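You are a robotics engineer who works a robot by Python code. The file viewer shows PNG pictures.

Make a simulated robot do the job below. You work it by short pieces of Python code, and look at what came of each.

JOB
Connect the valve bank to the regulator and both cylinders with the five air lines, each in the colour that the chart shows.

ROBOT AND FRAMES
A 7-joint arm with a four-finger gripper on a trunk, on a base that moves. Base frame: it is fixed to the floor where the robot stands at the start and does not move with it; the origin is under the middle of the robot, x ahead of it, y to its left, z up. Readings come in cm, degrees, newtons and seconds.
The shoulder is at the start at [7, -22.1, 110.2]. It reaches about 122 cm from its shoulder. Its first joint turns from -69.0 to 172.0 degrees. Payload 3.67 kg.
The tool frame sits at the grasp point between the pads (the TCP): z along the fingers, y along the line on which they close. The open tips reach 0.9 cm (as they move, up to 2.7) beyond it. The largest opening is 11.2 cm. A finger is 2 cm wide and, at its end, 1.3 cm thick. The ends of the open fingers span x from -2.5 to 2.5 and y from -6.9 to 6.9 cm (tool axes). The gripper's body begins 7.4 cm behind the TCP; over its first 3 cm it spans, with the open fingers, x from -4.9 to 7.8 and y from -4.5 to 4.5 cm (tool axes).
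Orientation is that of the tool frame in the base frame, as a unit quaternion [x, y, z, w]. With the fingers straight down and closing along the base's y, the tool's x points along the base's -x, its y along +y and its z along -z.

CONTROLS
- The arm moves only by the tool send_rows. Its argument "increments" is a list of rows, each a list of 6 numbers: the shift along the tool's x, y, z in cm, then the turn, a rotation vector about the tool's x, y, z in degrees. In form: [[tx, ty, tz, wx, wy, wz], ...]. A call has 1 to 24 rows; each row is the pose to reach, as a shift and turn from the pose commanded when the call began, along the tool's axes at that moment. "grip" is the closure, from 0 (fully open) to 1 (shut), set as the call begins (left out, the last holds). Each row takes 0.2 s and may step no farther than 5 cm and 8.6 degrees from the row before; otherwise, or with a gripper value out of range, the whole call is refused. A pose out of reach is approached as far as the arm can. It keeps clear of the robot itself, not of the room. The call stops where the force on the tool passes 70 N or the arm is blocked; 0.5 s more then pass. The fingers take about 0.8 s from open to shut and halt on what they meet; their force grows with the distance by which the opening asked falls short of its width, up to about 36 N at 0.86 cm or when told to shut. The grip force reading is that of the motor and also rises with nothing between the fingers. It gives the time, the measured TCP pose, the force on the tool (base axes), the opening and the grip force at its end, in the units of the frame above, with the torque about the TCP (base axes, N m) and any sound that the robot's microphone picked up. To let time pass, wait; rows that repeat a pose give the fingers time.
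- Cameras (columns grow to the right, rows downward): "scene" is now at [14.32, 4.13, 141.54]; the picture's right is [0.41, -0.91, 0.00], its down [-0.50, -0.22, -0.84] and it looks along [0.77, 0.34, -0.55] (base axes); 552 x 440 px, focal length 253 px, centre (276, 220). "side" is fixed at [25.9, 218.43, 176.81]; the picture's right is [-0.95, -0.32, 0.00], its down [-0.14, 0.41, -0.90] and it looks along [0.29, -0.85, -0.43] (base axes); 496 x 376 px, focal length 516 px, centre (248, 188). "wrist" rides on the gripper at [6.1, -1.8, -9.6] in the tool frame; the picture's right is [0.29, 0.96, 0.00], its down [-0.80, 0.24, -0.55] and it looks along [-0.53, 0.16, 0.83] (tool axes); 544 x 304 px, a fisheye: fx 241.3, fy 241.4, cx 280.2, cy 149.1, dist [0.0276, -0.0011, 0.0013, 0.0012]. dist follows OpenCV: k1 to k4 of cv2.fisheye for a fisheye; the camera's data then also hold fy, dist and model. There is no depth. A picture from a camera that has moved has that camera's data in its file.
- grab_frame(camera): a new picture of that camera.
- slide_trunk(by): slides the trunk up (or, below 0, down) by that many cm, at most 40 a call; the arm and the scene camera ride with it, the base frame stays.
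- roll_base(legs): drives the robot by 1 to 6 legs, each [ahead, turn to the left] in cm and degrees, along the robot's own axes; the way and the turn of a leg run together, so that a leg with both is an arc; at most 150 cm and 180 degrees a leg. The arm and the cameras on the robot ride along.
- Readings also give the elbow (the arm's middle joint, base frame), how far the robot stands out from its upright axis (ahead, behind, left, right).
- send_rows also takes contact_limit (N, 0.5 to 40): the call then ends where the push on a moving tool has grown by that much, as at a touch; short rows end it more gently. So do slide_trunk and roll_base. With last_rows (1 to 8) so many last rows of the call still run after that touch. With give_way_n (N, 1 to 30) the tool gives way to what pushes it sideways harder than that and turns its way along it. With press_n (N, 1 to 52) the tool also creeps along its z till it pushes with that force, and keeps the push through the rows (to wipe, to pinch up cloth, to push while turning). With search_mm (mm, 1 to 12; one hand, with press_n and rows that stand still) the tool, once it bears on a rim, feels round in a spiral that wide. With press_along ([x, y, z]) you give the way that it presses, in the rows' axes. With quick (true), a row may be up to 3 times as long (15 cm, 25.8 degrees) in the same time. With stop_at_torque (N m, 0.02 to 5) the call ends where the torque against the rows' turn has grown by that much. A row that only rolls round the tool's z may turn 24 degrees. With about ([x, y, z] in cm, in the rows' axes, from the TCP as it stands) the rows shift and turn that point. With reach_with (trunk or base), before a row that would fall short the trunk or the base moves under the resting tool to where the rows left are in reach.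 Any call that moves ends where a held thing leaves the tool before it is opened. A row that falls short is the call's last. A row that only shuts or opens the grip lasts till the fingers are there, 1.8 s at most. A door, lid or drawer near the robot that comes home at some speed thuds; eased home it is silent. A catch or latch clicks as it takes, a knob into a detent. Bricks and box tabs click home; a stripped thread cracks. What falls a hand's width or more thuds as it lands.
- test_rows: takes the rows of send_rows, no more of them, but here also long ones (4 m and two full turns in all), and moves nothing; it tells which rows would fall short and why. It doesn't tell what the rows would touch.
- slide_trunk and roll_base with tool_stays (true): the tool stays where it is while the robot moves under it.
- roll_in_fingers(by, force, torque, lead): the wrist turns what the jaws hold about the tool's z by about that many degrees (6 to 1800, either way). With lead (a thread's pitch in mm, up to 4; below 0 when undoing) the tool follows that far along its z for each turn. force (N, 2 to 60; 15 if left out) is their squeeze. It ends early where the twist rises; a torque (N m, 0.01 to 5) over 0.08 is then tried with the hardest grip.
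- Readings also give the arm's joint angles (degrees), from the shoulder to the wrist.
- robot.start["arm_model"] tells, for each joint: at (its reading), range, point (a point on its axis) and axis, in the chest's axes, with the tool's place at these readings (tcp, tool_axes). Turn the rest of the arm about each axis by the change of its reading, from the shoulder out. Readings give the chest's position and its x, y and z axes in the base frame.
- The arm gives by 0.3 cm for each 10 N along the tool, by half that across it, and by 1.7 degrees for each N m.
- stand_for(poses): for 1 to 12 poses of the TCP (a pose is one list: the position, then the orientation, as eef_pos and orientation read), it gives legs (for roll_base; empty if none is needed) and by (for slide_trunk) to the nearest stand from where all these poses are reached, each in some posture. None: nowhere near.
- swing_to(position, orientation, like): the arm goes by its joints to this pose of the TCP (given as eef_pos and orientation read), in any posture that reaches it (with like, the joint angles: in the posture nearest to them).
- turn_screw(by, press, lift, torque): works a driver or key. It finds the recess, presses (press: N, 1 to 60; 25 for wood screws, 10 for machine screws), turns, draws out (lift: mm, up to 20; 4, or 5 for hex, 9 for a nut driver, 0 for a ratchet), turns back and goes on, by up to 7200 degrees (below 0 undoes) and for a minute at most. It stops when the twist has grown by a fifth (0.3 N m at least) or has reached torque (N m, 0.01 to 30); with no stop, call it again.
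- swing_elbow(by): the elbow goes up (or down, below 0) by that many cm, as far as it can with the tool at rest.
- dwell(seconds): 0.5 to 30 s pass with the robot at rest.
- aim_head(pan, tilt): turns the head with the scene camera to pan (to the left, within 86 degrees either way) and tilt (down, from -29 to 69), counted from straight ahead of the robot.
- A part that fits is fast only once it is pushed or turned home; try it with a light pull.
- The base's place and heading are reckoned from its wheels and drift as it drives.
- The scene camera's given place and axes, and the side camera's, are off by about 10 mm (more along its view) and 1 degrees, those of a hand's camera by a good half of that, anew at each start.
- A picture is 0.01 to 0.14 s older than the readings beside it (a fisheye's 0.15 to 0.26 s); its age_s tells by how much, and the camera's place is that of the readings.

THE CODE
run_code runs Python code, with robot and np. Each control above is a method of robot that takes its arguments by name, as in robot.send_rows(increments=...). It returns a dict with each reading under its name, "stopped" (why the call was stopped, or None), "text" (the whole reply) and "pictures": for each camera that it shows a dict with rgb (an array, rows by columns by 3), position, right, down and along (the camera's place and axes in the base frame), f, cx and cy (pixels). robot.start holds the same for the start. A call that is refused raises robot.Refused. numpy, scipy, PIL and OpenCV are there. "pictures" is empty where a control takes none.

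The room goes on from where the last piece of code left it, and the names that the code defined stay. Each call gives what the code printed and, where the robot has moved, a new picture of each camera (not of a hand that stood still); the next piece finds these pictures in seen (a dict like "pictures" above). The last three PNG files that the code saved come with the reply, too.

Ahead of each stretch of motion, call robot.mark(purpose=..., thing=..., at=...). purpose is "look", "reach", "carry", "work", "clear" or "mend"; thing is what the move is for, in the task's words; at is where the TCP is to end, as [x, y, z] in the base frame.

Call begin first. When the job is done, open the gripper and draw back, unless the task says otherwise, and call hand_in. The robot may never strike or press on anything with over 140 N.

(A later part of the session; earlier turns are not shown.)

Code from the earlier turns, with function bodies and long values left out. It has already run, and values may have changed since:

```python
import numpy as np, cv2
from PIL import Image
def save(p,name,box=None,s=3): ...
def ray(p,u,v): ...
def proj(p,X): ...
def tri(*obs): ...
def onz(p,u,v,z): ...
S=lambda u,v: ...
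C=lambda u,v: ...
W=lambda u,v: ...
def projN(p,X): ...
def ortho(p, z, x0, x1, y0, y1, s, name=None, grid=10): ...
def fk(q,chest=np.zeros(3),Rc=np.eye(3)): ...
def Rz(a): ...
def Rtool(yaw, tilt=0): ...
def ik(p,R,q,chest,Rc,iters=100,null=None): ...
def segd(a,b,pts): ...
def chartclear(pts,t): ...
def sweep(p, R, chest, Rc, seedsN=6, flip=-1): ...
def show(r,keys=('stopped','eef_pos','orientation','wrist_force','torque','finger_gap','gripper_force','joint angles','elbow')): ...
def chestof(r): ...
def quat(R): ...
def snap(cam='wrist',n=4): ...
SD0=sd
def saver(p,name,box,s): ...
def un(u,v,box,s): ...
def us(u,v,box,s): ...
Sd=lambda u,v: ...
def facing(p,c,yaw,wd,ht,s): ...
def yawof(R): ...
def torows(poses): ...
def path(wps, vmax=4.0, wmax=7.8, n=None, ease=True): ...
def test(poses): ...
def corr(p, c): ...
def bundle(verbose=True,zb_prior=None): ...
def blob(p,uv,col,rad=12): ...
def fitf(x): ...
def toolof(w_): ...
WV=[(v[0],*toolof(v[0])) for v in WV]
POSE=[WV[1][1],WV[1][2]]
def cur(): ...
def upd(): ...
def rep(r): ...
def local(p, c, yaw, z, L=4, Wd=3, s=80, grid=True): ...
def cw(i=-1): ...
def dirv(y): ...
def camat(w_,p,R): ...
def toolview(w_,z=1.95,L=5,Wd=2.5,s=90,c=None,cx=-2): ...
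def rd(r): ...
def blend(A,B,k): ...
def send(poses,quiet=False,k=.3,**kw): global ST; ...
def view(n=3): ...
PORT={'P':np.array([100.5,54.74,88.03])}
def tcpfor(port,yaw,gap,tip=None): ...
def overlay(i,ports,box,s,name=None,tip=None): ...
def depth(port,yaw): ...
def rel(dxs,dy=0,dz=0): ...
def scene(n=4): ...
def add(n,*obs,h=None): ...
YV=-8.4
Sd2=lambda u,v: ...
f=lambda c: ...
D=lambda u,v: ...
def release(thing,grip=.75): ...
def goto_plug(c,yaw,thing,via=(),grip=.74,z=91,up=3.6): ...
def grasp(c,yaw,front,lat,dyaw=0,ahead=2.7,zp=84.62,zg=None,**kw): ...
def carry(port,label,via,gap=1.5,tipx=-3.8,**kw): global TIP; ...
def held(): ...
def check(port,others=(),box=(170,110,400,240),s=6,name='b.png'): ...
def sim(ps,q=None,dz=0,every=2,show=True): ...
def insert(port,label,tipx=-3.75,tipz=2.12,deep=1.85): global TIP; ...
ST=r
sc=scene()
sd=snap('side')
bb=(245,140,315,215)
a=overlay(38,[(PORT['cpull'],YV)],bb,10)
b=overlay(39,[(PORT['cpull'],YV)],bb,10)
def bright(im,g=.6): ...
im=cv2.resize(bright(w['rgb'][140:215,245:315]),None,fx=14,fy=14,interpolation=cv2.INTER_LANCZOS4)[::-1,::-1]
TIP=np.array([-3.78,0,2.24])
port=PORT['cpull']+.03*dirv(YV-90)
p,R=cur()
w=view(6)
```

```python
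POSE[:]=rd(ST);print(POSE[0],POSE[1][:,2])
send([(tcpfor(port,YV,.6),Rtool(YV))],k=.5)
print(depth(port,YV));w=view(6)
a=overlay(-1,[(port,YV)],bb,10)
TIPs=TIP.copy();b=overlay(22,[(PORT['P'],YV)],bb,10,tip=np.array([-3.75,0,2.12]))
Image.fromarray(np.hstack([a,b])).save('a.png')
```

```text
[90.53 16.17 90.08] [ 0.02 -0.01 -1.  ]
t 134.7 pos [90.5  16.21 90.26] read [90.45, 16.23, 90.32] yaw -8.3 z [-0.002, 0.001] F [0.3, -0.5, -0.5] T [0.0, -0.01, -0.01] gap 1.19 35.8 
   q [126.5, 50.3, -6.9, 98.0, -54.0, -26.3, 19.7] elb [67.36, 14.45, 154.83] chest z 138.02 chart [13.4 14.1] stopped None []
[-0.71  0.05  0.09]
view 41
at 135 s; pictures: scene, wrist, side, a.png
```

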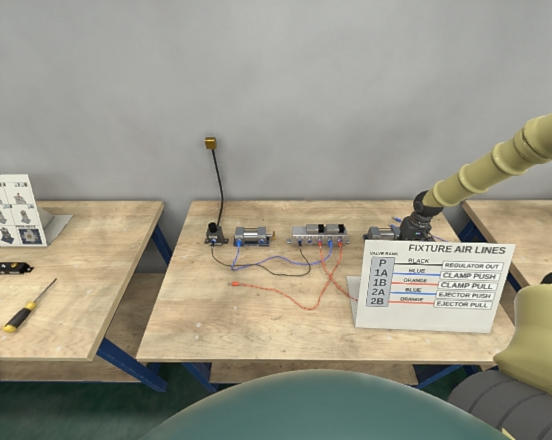

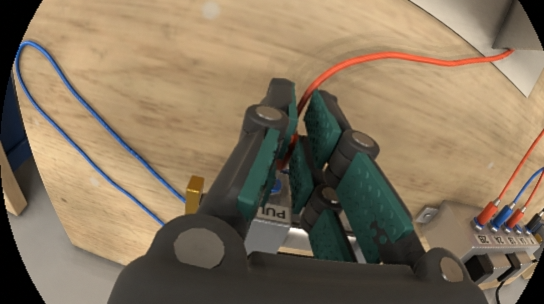

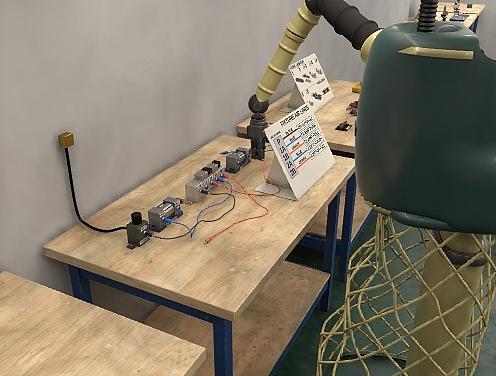

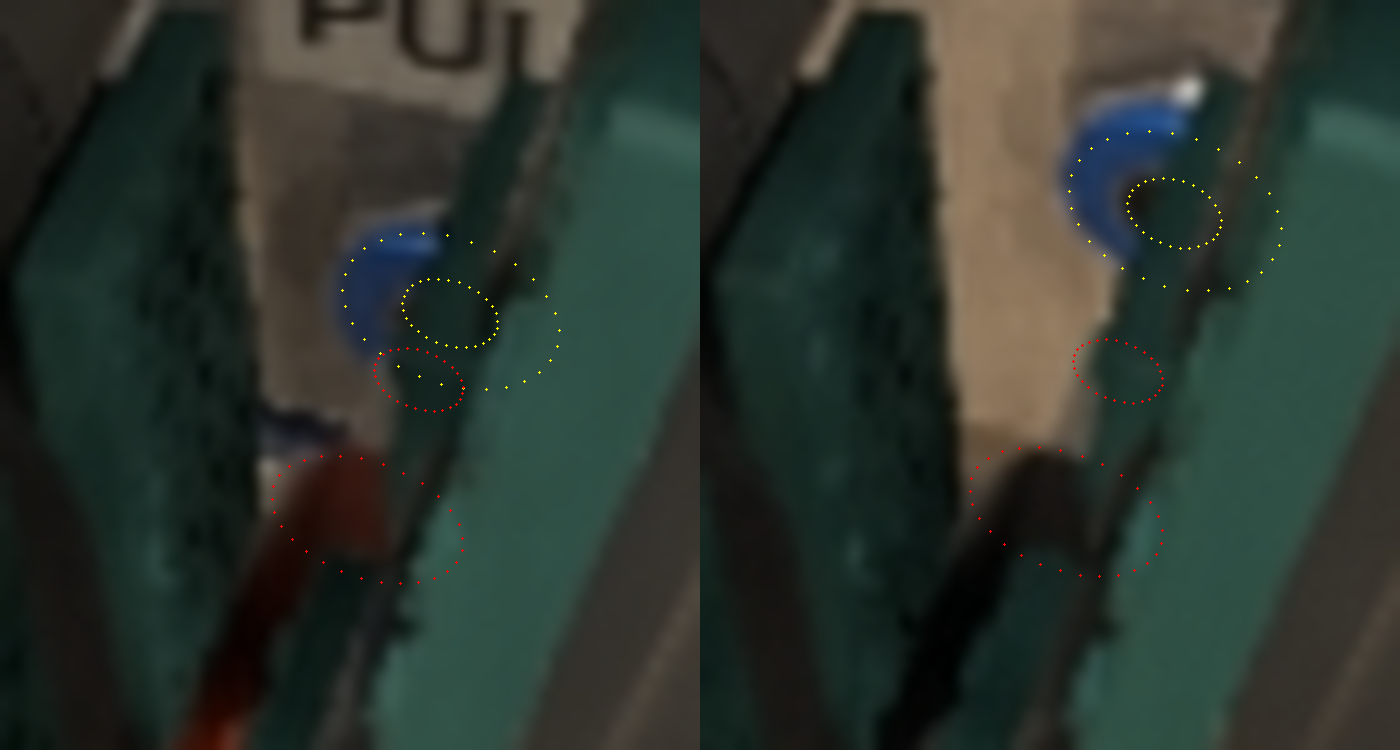

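```python
def insert(port,label,tipx=-3.75,tipz=2.15,deep=1.85):
    global TIP
    TIP=np.array([tipx,0,tipz])
    robot.mark(purpose='work',thing='push the '+label,at=tcpfor(port,YV,-1.03).round(1).tolist())
    g0=-((cur()[0]+cur()[1]@TIP-port)@dirv(YV))
    gaps=[g for g in(1.6,1.15,.75) if g<g0-.2]+[.45,.25,.05,-.15,-.35]
    ps=[(tcpfor(port,YV,g),Rtool(YV)) for g in gaps]
    r=send(ps,contact_limit=7,k=0,quiet=True);d=depth(port,YV);print('entry depth',d,r['wrist_force'],r['stopped'])
    if r['stopped'] is not None or d[0]<.1: rep(r);print('RIM');return False
    POSE[:]=ps[-1]
    ps=[(tcpfor(port,YV,-g),Rtool(YV)) for g in np.linspace(.55,deep,8)]
    r=send(ps,contact_limit=27,k=0);d=depth(port,YV);print('depth',d)
    if r['stopped'] is None: POSE[:]=ps[-1]
    if 'snap' not in r['text'] or r['stopped'] is not None: print('CHECK');return False
    F=-np.array(r['wrist_force'])@dirv(YV)
    ps=[(tcpfor(port,YV,-g),Rtool(YV)) for g in(1.4,1.0,min(.72,deep-.04*F-.27))]
    r=send(ps,k=0);POSE[:]=ps[-1];print('pull: depth',depth(port,YV),'force along',round(np.array(r['wrist_force'])@dirv(YV),1))
    return True
ok=insert(port,'orange plug into clamp PULL',tipx=-3.78,tipz=2.24)
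w=view();overlay(-1,[(port,YV)],bb,12,'a.png');
```

```text
entry depth [ 0.04 -0.02 -0.04] [-4.2, 1.1, -0.1] None
t 136.0 pos [91.48 16.05 90.21] read [91.2, 16.07, 90.22] yaw -8.4 z [0.0, 0.0] F [-4.2, 1.1, -0.1] T [0.08, 0.14, 0.02] gap 1.19 35.7 
   q [125.7, 50.6, -5.7, 96.7, -53.1, -27.6, 19.1] elb [67.65, 14.52, 154.24] chest z 138.05 chart [13.9 14.8] stopped None []
RIM
view 42
at 136 s; pictures: scene, wrist, side, a.png
```

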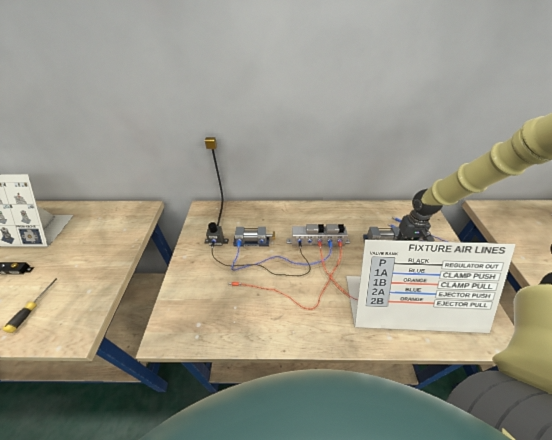

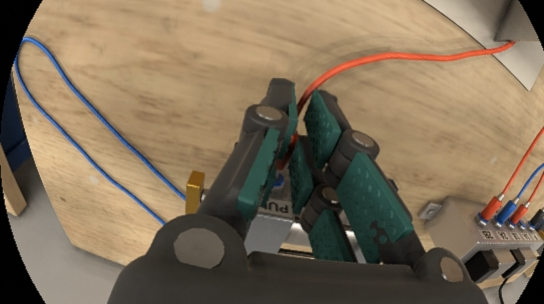

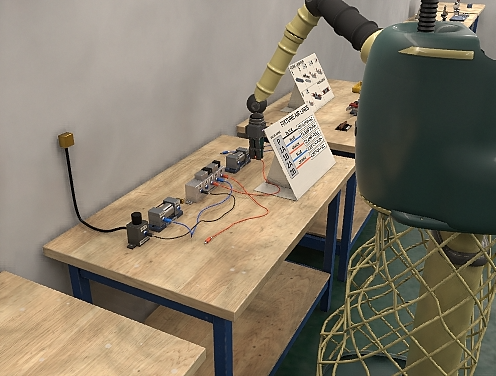

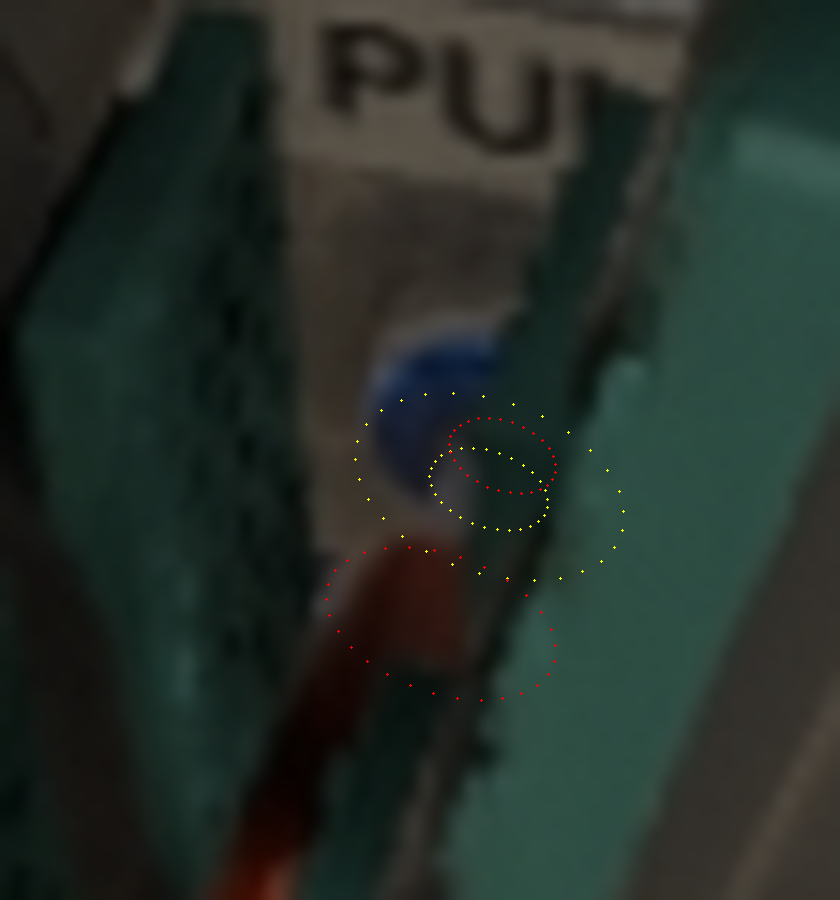

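```python
def pushhome(port,deep=1.85,start=.55):
    ps=[(tcpfor(port,YV,-g),Rtool(YV)) for g in np.linspace(start,deep,8)]
    r=send(ps,contact_limit=24,k=0);d=depth(port,YV);print('depth',d)
    if r['stopped'] is None: POSE[:]=ps[-1]
    if 'snap' not in r['text'] or r['stopped'] is not None: print('CHECK');return False
    ps=[(tcpfor(port,YV,-g),Rtool(YV)) for g in(1.4,1.0,min(.7,d[0]-.28))]
    r=send(ps,k=0);POSE[:]=ps[-1];print('pull: depth',depth(port,YV),'force along',round(np.array(r['wrist_force'])@dirv(YV),1))
    return True
POSE[:]=(tcpfor(port,YV,-.35),Rtool(YV))
ok=pushhome(port)
w=view();overlay(-1,[(port,YV)],bb,12,'a.png');
```

```text
t 137.9 pos [92.11 16.04 90.27] read [92.11, 16.04, 90.27] yaw -8.6 z [-0.021, 0.008] F [-23.5, 4.9, 1.9] T [0.07, 0.42, 0.03] gap 1.19 35.6 
   q [124.5, 50.8, -3.9, 94.7, -51.9, -29.8, 17.7] elb [67.92, 14.43, 153.24] chest z 138.11 chart [14.9 16. ] stopped None ['heard: snap']
depth [ 0.92  0.08 -0.02]
t 138.8 pos [91.77 16.01 90.21] read [92.03, 15.82, 90.32] yaw -8.4 z [0.0, 0.0] F [7.3, 1.4, -4.2] T [0.04, -0.02, 0.1] gap 1.19 36.0 
   q [125.5, 50.3, -5.5, 96.1, -52.6, -27.3, 18.7] elb [67.95, 14.63, 154.17] chest z 138.07 chart [14.7 15.6] stopped None []
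pull: depth [ 0.92 -0.14  0.1 ] force along 7.0
view 43
at 139 s; pictures: scene, wrist, side, a.png
```

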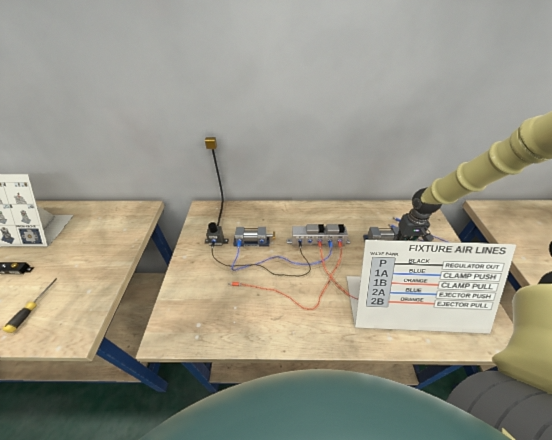

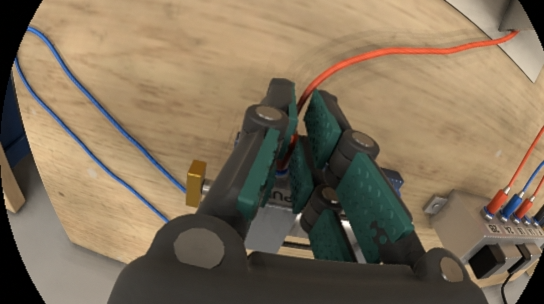

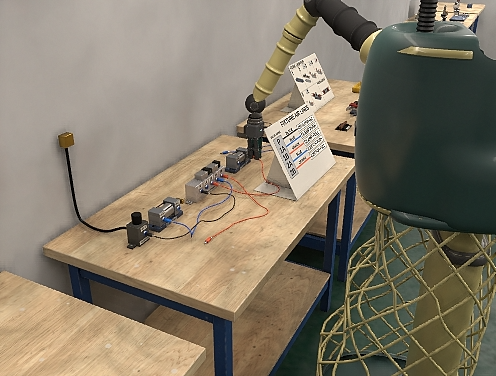

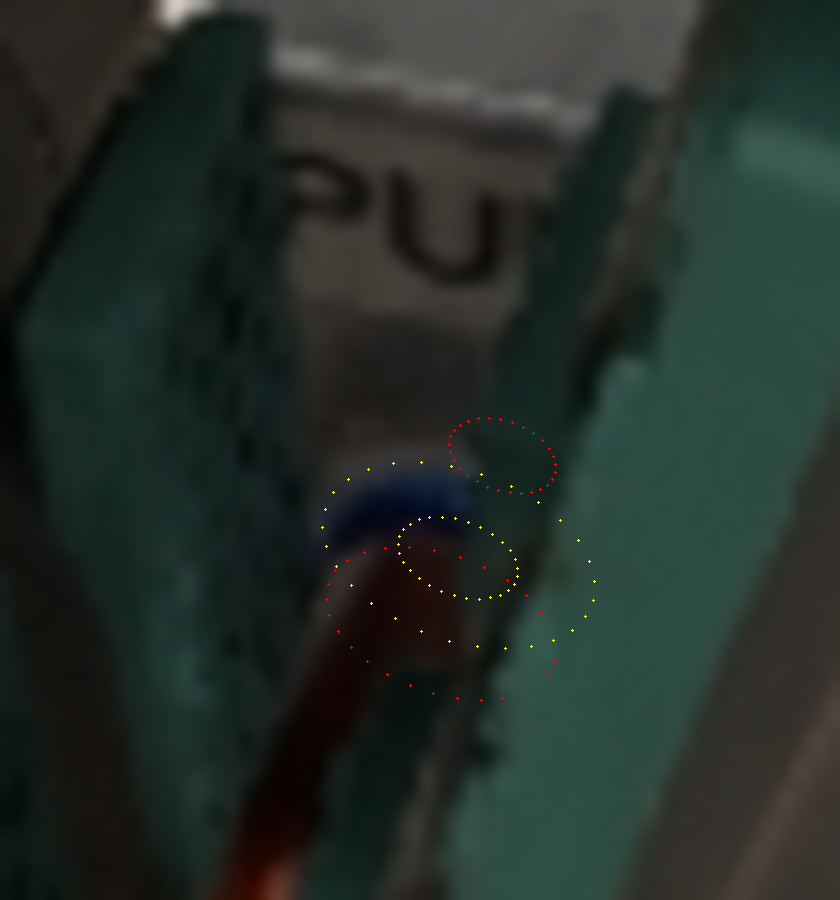

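```python
release('orange plug in clamp PULL',grip=.77)
c=[105.45,11.2];g=np.array([*c,0])-1.62*dirv(47)
p,R=cur();sim(path([(p[0]-.3,p[1],p[2]+5,YV),(98,13,97,15),(103.8,10.1,95.3,43),(g[0],g[1],91,47),(g[0],g[1],86.8,47)]),every=3)
im=goto_plug(c,47,'plug of the second blue air line',via=[(98,13,97,15),(103.8,10.1,95.3,43)],grip=.745,up=5,z=91.5)
Image.fromarray(im).save('a.png')
ortho(cw(),88.5,92,114,-2,22,45,'b.png',2);
```

```text
[92. 16. 91.] -8 [127.  50.  -6.  96. -53. -28.  19.] [ 67.  14. 155.] [14.8 15.3] 0.0
[95. 14. 97.] 3 [132.  53.  -4.  94. -54. -37.   6.] [ 64.  13. 156.] [19.8 18.6] 0.01
[100.  12.  97.] 24 [125.  56.   7.  84. -55. -44. -18.] [ 65.  11. 152.] [22.8 24. ] 0.01
[104.  10.  94.] 45 [115.  57.  17.  74. -54. -47. -43.] [ 67.  12. 147.] [22.8 28.3] 0.01
[104.  10.  87.] 47 [104.  55.  21.  69. -51. -43. -48.] [ 70.  13. 142.] [18.7 28.6] 0.0
min clearance [14.8 15.1]
11
t 143.6 pos [104.35  10.05  91.56] read [104.37, 10.13, 91.7] yaw 47.0 z [0.0, 0.0] F [0.4, -0.7, 0.2] T [0.0, 0.02, 0.0] gap 2.87 0.1 
   q [111.7, 56.2, 18.1, 72.9, -53.7, -46.1, -45.3] elb [68.3, 12.45, 145.88] chest z 137.89 chart [21.5 28.5] stopped None []
view 44
at 144 s; pictures: scene, wrist, side, a.png, b.png
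```

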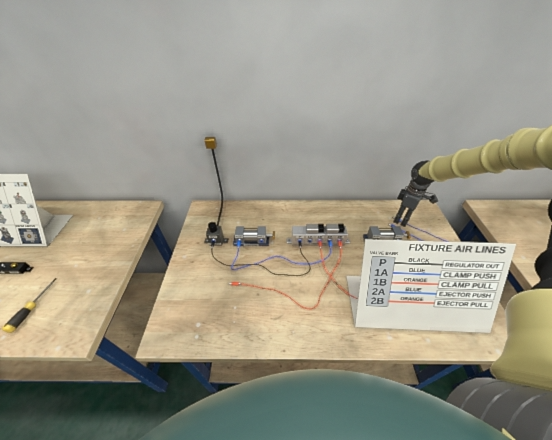

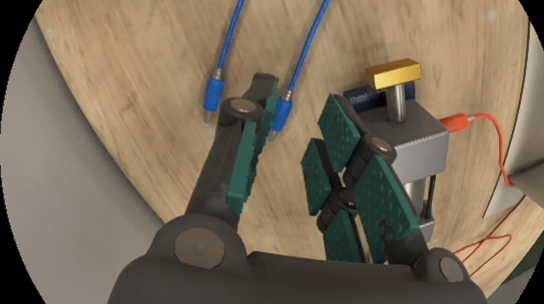

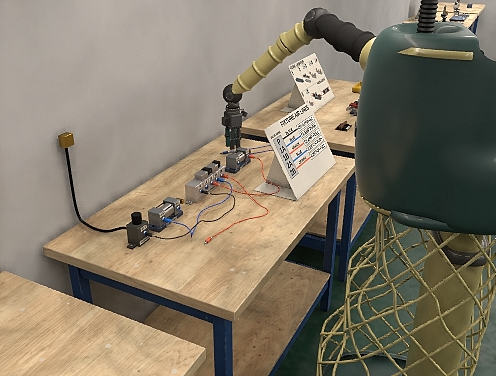

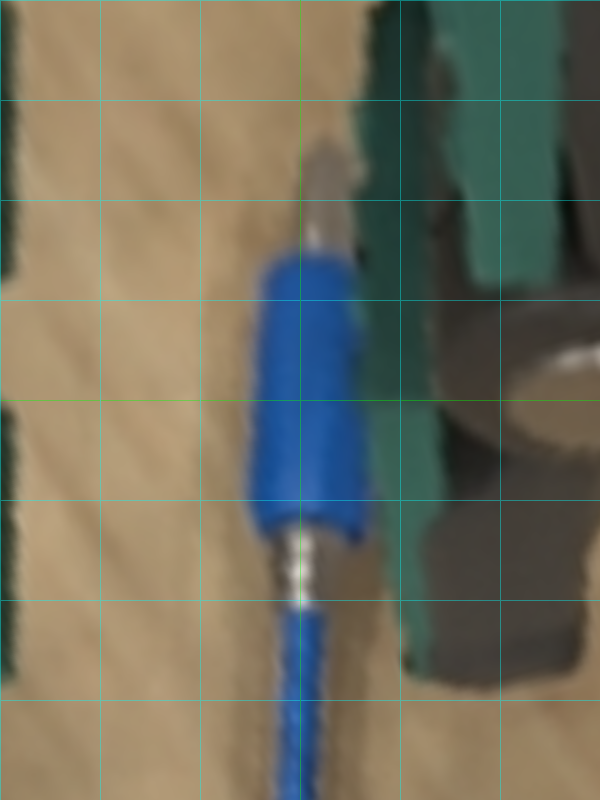

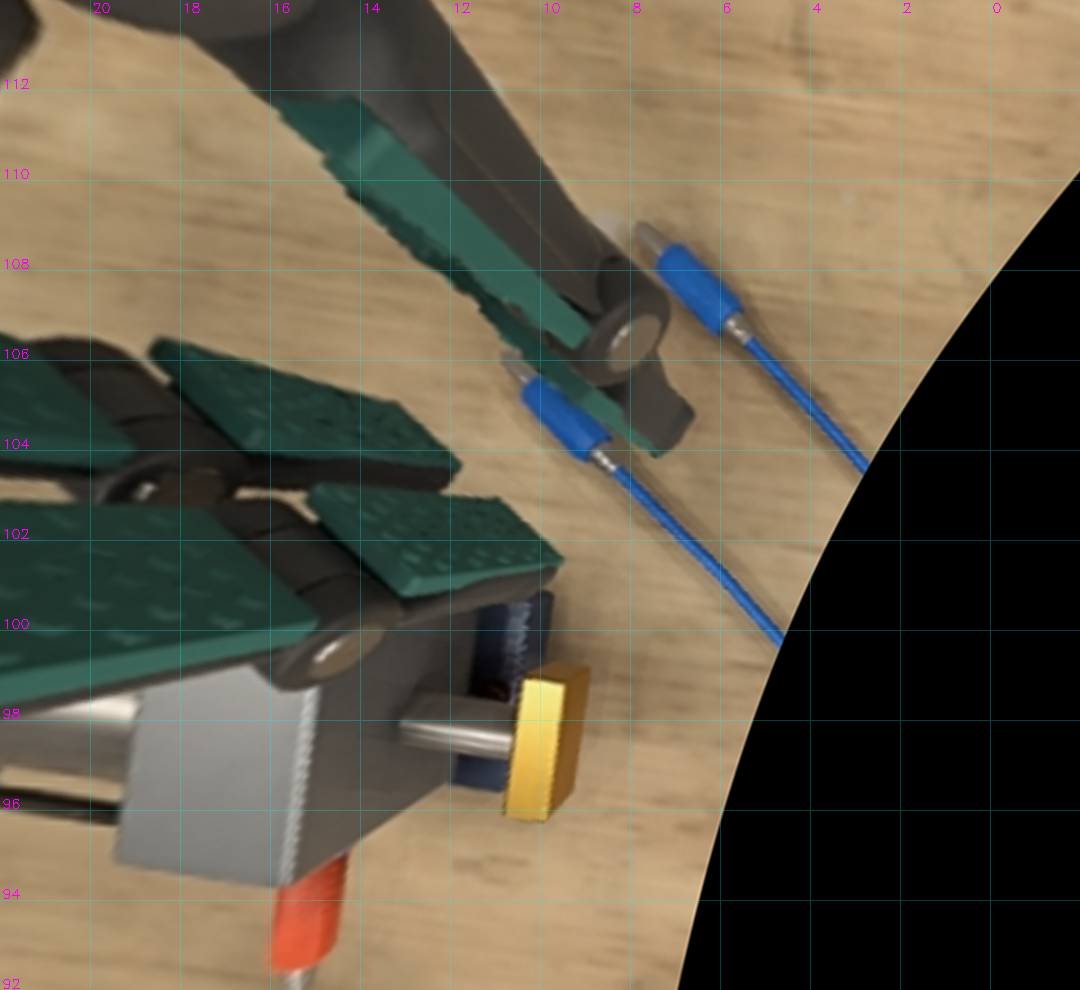

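```python
im=grasp(c,47,1.48,-.2,-3,ahead=2.72,contact_limit=6)
if im is not None:
    Image.fromarray(im).save('a.png');zg=(cur()[0][2]+ST['eef_pos'][2])/2
    if held():
        carry('cpush','blue air line to clamp PUSH',[(104.2,9.3,92,43),(100,8,97,32),(92,12,97,5),(90.5,21.5,94,YV)],tipx=-3.75,vmax=3.4,gap=1.0)
        check('cpush',('cpull',),box=(110,110,340,240),s=6)
        save(snap('side'),'c.png',(170,110,330,240),7)
```

```text
view 45
t 147.4 pos [104.4    9.96  86.82] read [104.37, 9.8, 86.81] yaw 43.9 z [0.0, 0.001] F [0.4, 1.0, 0.3] T [0.03, 0.04, 0.0] gap 1.16 35.8 
   q [104.9, 54.7, 20.1, 69.2, -50.2, -43.1, -45.0] elb [69.44, 13.29, 142.23] chest z 137.89 chart [19.  28.7] stopped None []
view 46
14 [91.5  25.19 90.09]
t 150.8 pos [91.53 25.22 90.02] read [91.6, 25.28, 89.87] yaw -8.4 z [-0.001, 0.001] F [0.2, 0.2, -0.8] T [0.04, -0.01, -0.02] gap 1.16 36.0 
   q [123.1, 42.3, -3.6, 102.6, -56.8, -22.1, 31.8] elb [72.14, 20.19, 155.89] chest z 138.01 chart [13.3 13.7] stopped None []
view 47
at 151 s; pictures: scene, wrist, side, a.png, b.png, c.png
```

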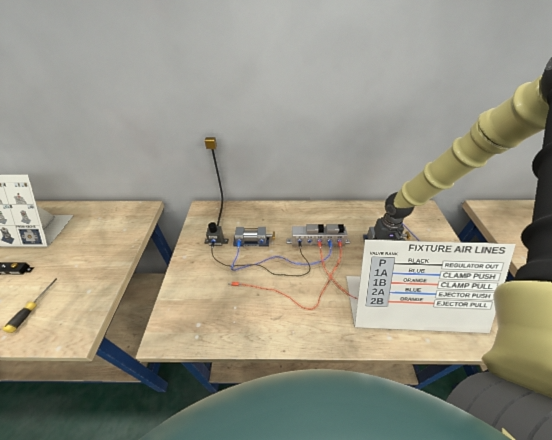

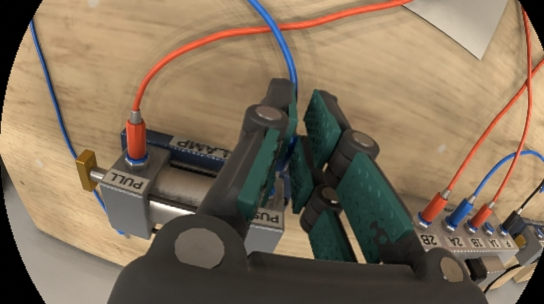

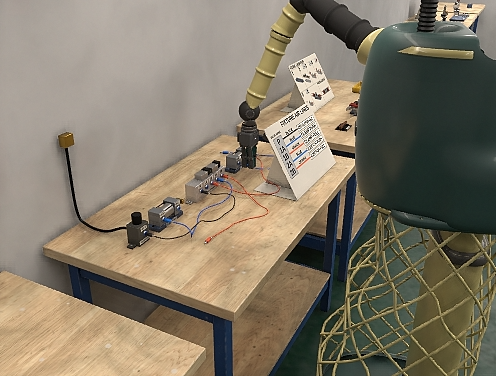

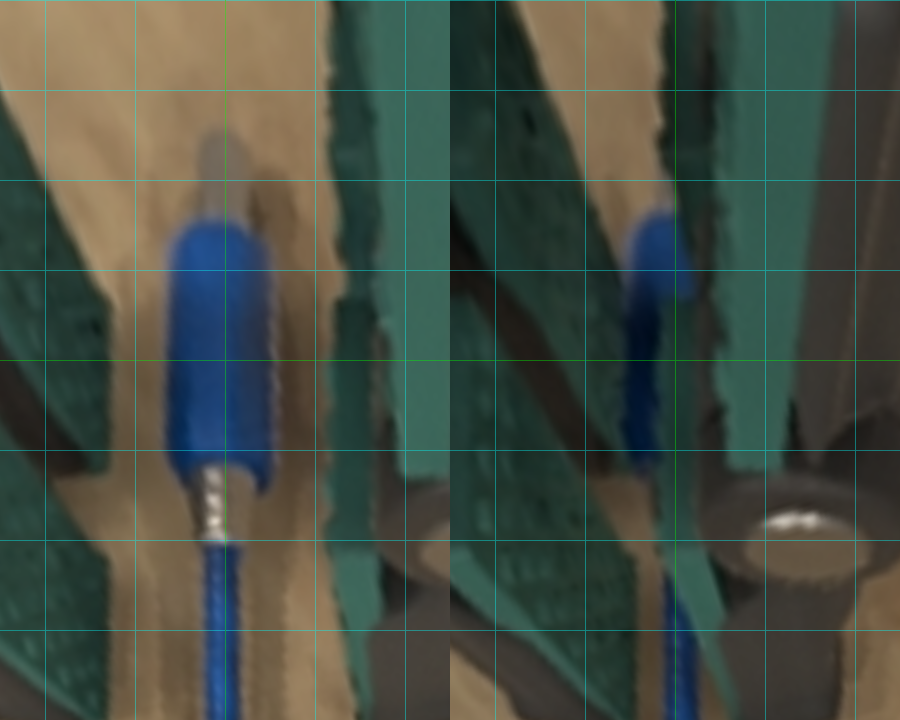

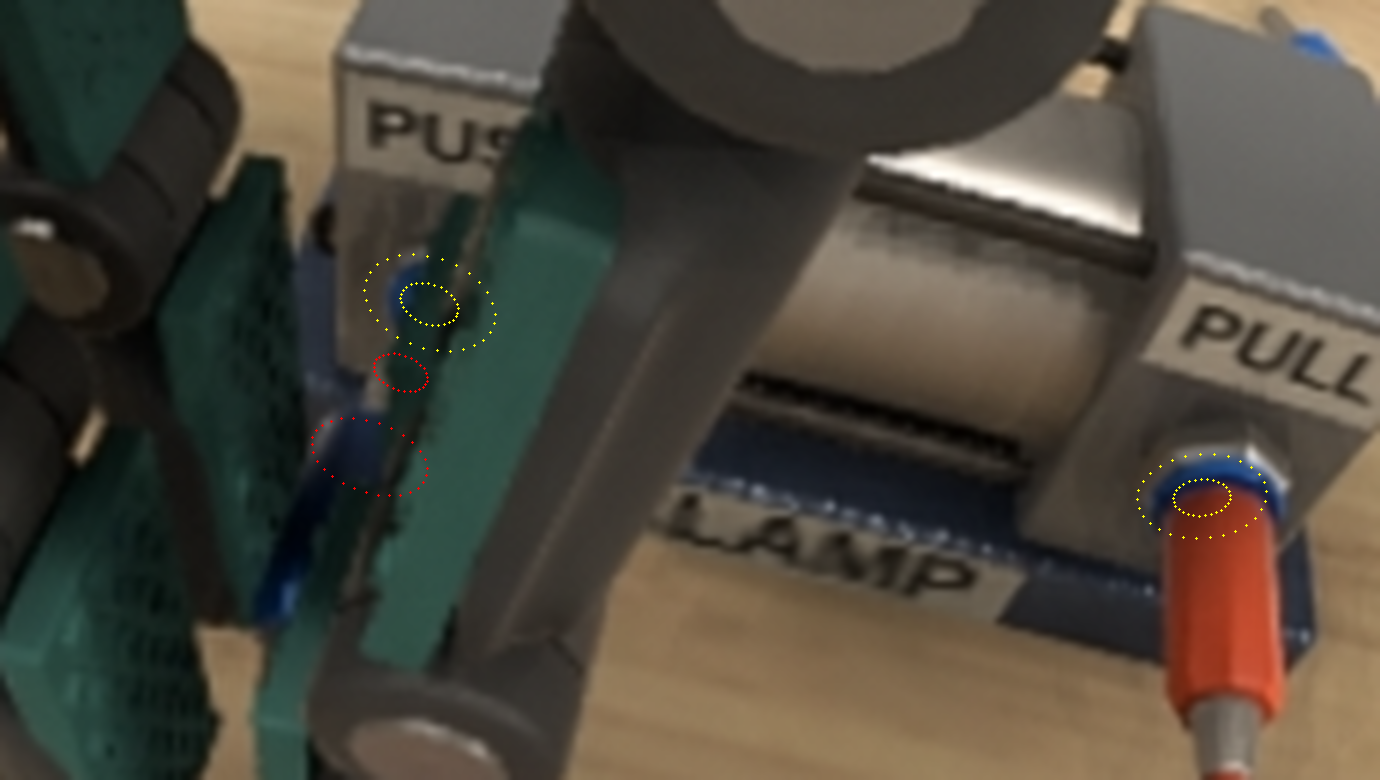

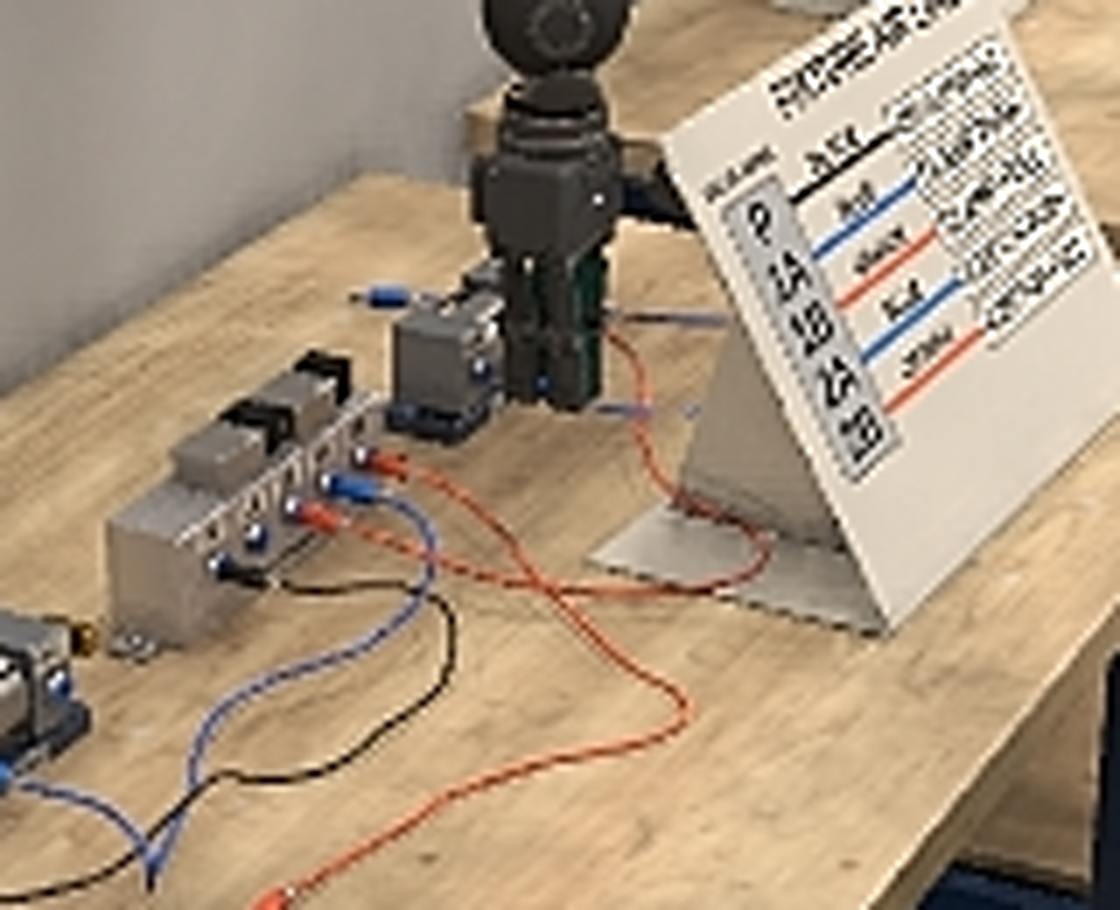

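```python
port=PORT['cpush']+.2*dirv(YV-90);TIP=np.array([-3.85,0,2.15])
POSE[:]=(tcpfor(PORT['cpush'],YV,1.0,np.array([-3.75,0,2.12])),Rtool(YV))
send([(tcpfor(port,YV,.6),Rtool(YV))]*2,k=0)
print(depth(port,YV));w=snap('wrist',5);WV.append((camat(w,*cur()),*cur()))
a=overlay(-1,[(port,YV)],bb,10)
b=overlay(41,[(PORT['cpull']+.03*dirv(YV-90),YV)],bb,10)
Image.fromarray(np.hstack([a,b])).save('a.png')
```

```text
t 151.4 pos [91.77 24.95 90.12] read [91.79, 25.03, 90.08] yaw -8.4 z [0.0, 0.0] F [0.2, -0.5, -0.2] T [0.01, -0.02, 0.01] gap 1.16 36.2 
   q [123.1, 42.7, -3.3, 102.2, -56.6, -22.6, 31.3] elb [72.06, 20.0, 155.8] chest z 138.01 chart [13.6 14. ] stopped None []
[-0.59  0.09 -0.05]
at 151 s; pictures: scene, wrist, side, a.png
```

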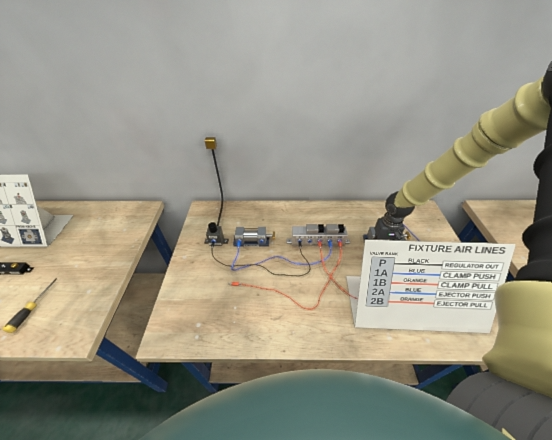

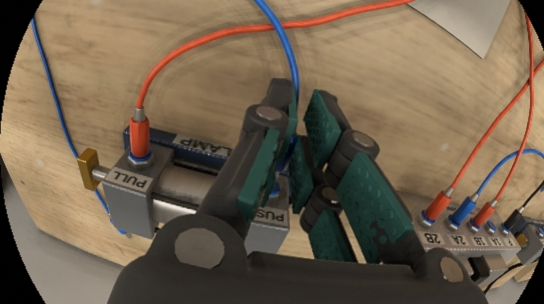

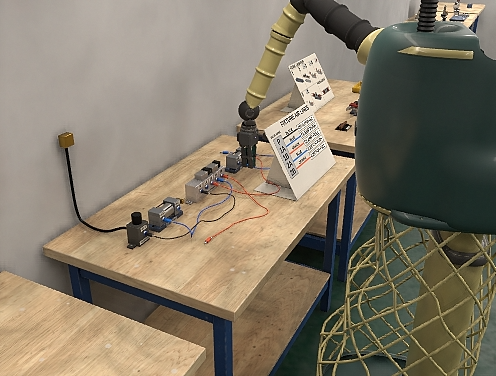

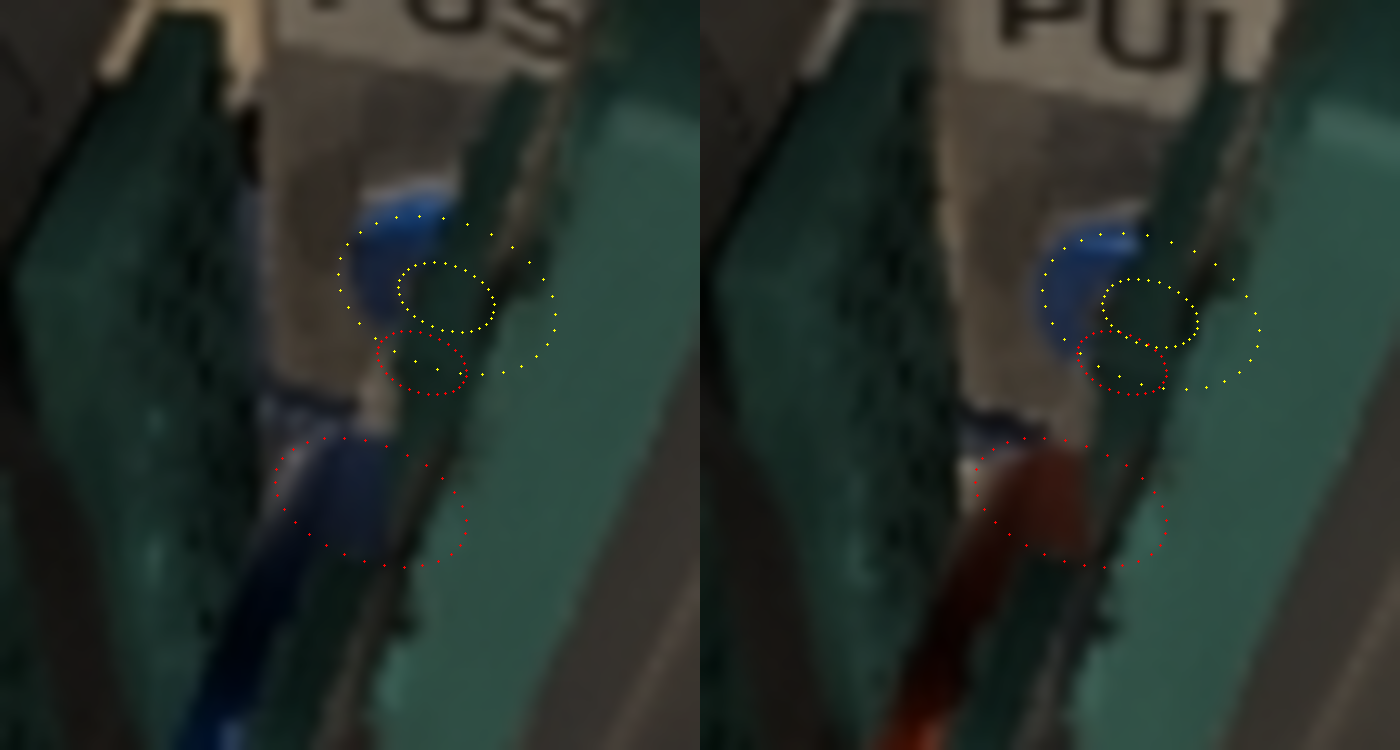

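```python
def insert(port,label,tipx=-3.75,tipz=2.15,deep=1.85):
    global TIP
    TIP=np.array([tipx,0,tipz])
    robot.mark(purpose='work',thing='push the '+label,at=tcpfor(port,YV,-1.03).round(1).tolist())
    g0=-((cur()[0]+cur()[1]@TIP-port)@dirv(YV))
    gaps=[g for g in(1.6,1.15,.75) if g<g0-.2]+[.5,.35,.15,-.1,-.35]
    ps=[(tcpfor(port,YV,g),Rtool(YV)) for g in gaps]
    r=send(ps,contact_limit=9,k=0,quiet=True);d=depth(port,YV);print('entry depth',d,r['wrist_force'],r['stopped'])
    if r['stopped'] is not None or d[0]<-.08: rep(r);print('RIM');return False
    POSE[:]=ps[-1]
    ps=[(tcpfor(port,YV,-g),Rtool(YV)) for g in np.linspace(.55,deep,8)]
    r=send(ps,contact_limit=27,k=0);d=depth(port,YV);print('depth',d)
    if r['stopped'] is None: POSE[:]=ps[-1]
    if 'snap' not in r['text'] or r['stopped'] is not None: print('CHECK');return False
    ps=[(tcpfor(port,YV,-g),Rtool(YV)) for g in(1.4,1.0,min(.68,d[0]-.28))]
    r=send(ps,k=0);POSE[:]=ps[-1];print('pull: depth',depth(port,YV),'force along',round(np.array(r['wrist_force'])@dirv(YV),1))
    return True
port=port+.1*dirv(YV-90)
ok=insert(port,'blue plug into clamp PUSH',tipx=-3.85,tipz=2.15)
w=view();sc=scene()
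a=ortho(cw(),84.5,80,116,-14,34,22,'a.png',5)
ortho(sc,84.6,85,120,-15,30,26,'b.png',5);
```

```text
entry depth [-0.1   0.04  0.12] [2.3, 3.6, 0.3] stopped in row 5: the force on the tool changed by as much as was asked; the commanded pose now lies on the row's line, as far along as the tool got
t 152.9 pos [92.25 24.79 90.24] read [92.25, 24.79, 90.24] yaw -8.0 z [0.0, 0.004] F [2.3, 3.6, 0.3] T [0.1, -0.06, 0.16] gap 1.16 35.3 
   q [123.2, 43.1, -3.0, 101.7, -56.4, -23.1, 30.4] elb [72.09, 19.53, 155.99] chest z 138.12 chart [13.9 14.3] stopped stopped in row 5: the force on the tool changed by as much as was asked; the commanded pose now lies on the row's line, as far along as the tool got ["stopped in row 5: the force on the tool changed by as much as was asked; the commanded pose now lies on the row's line, as far along as the tool got"]
RIM
view 49
at 153 s; pictures: scene, wrist, side, a.png, b.png
```

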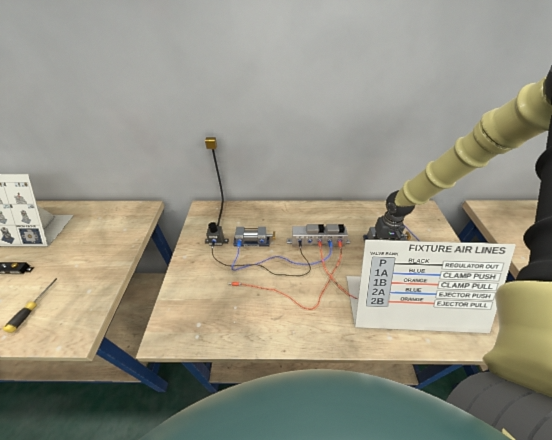

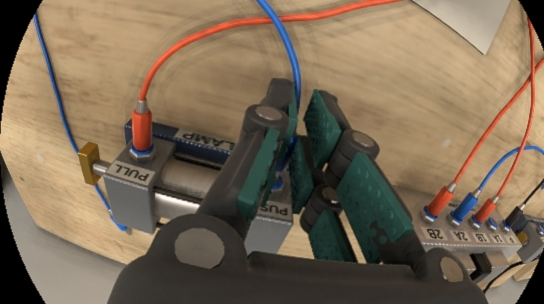

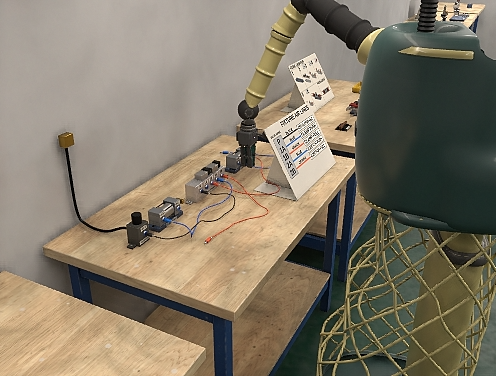

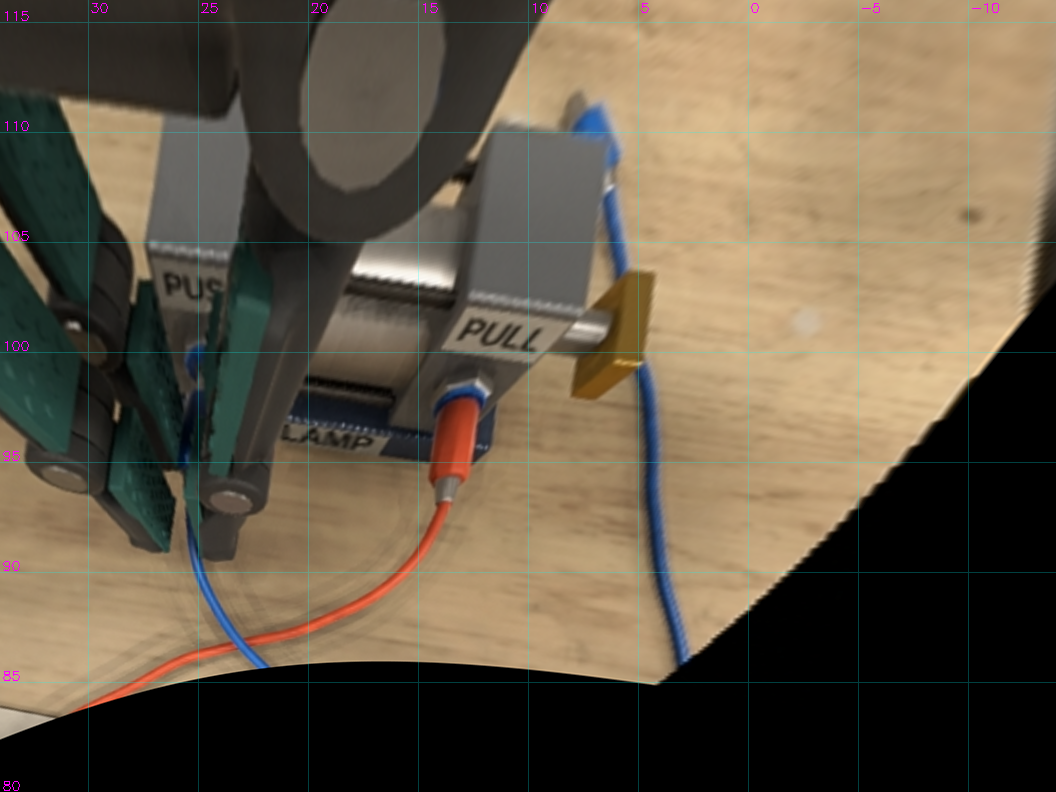

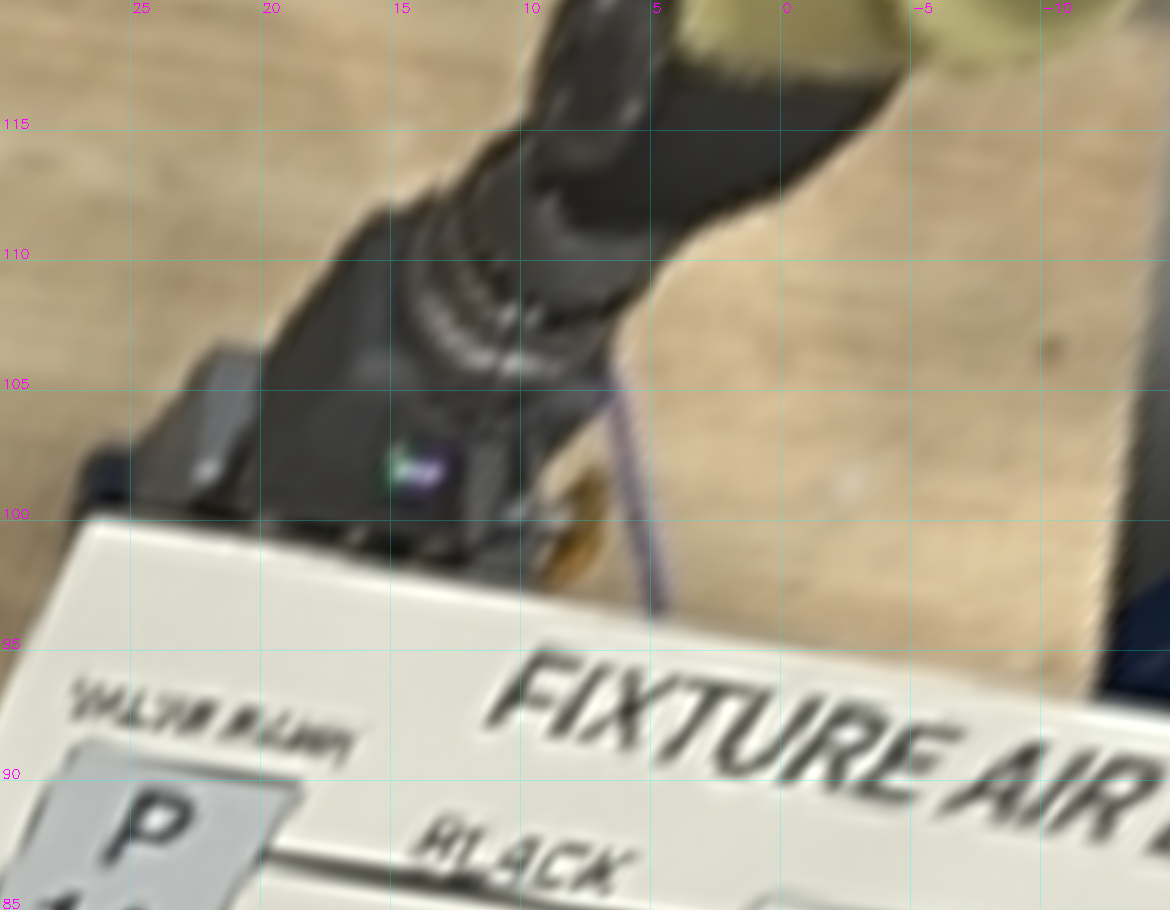

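```python
POSE[:]=(tcpfor(port,YV,.12),Rtool(YV))
port=port+.11*dirv(YV+90)
ps=[(tcpfor(port,YV,g),Rtool(YV)) for g in(.05,-.15,-.35)]
r=send(ps,contact_limit=12,k=0);d=depth(port,YV);print(d)
if r['stopped'] is None and d[0]>0:
    POSE[:]=ps[-1];ok=pushhome(port)
w=view();overlay(-1,[(port,YV)],bb,12,'a.png');
```

```text
t 153.9 pos [92.71 24.82 90.12] read [92.59, 24.99, 90.2] yaw -8.4 z [0.0, 0.0] F [-3.2, 4.9, 2.4] T [0.1, -0.1, 0.19] gap 1.16 36.1 
   q [122.9, 43.2, -2.5, 101.1, -56.1, -23.6, 29.9] elb [71.79, 19.74, 155.8] chest z 138.13 chart [14.3 14.7] stopped None []
[0.21 0.2  0.08]
t 155.9 pos [93.31 24.79 90.24] read [93.31, 24.79, 90.24] yaw -7.9 z [-0.016, 0.003] F [-22.1, 9.0, 5.4] T [0.15, 0.39, 0.12] gap 1.16 35.9 
   q [121.9, 43.9, -0.7, 99.2, -54.6, -26.3, 28.2] elb [71.83, 19.44, 154.99] chest z 138.16 chart [15.  15.7] stopped None ['heard: snap']
depth [0.91 0.09 0.06]
t 156.7 pos [92.99 24.78 90.12] read [93.29, 24.79, 90.09] yaw -8.4 z [0.0, 0.0] F [7.5, 3.5, -0.5] T [0.07, -0.12, 0.09] gap 1.16 34.9 
   q [122.6, 43.2, -2.1, 100.3, -55.3, -24.0, 29.3] elb [72.1, 19.77, 155.18] chest z 137.97 chart [14.8 15.5] stopped None []
pull: depth [ 0.93  0.09 -0.03] force along 6.9
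view 50
at 157 s; pictures: scene, wrist, side, a.png
```

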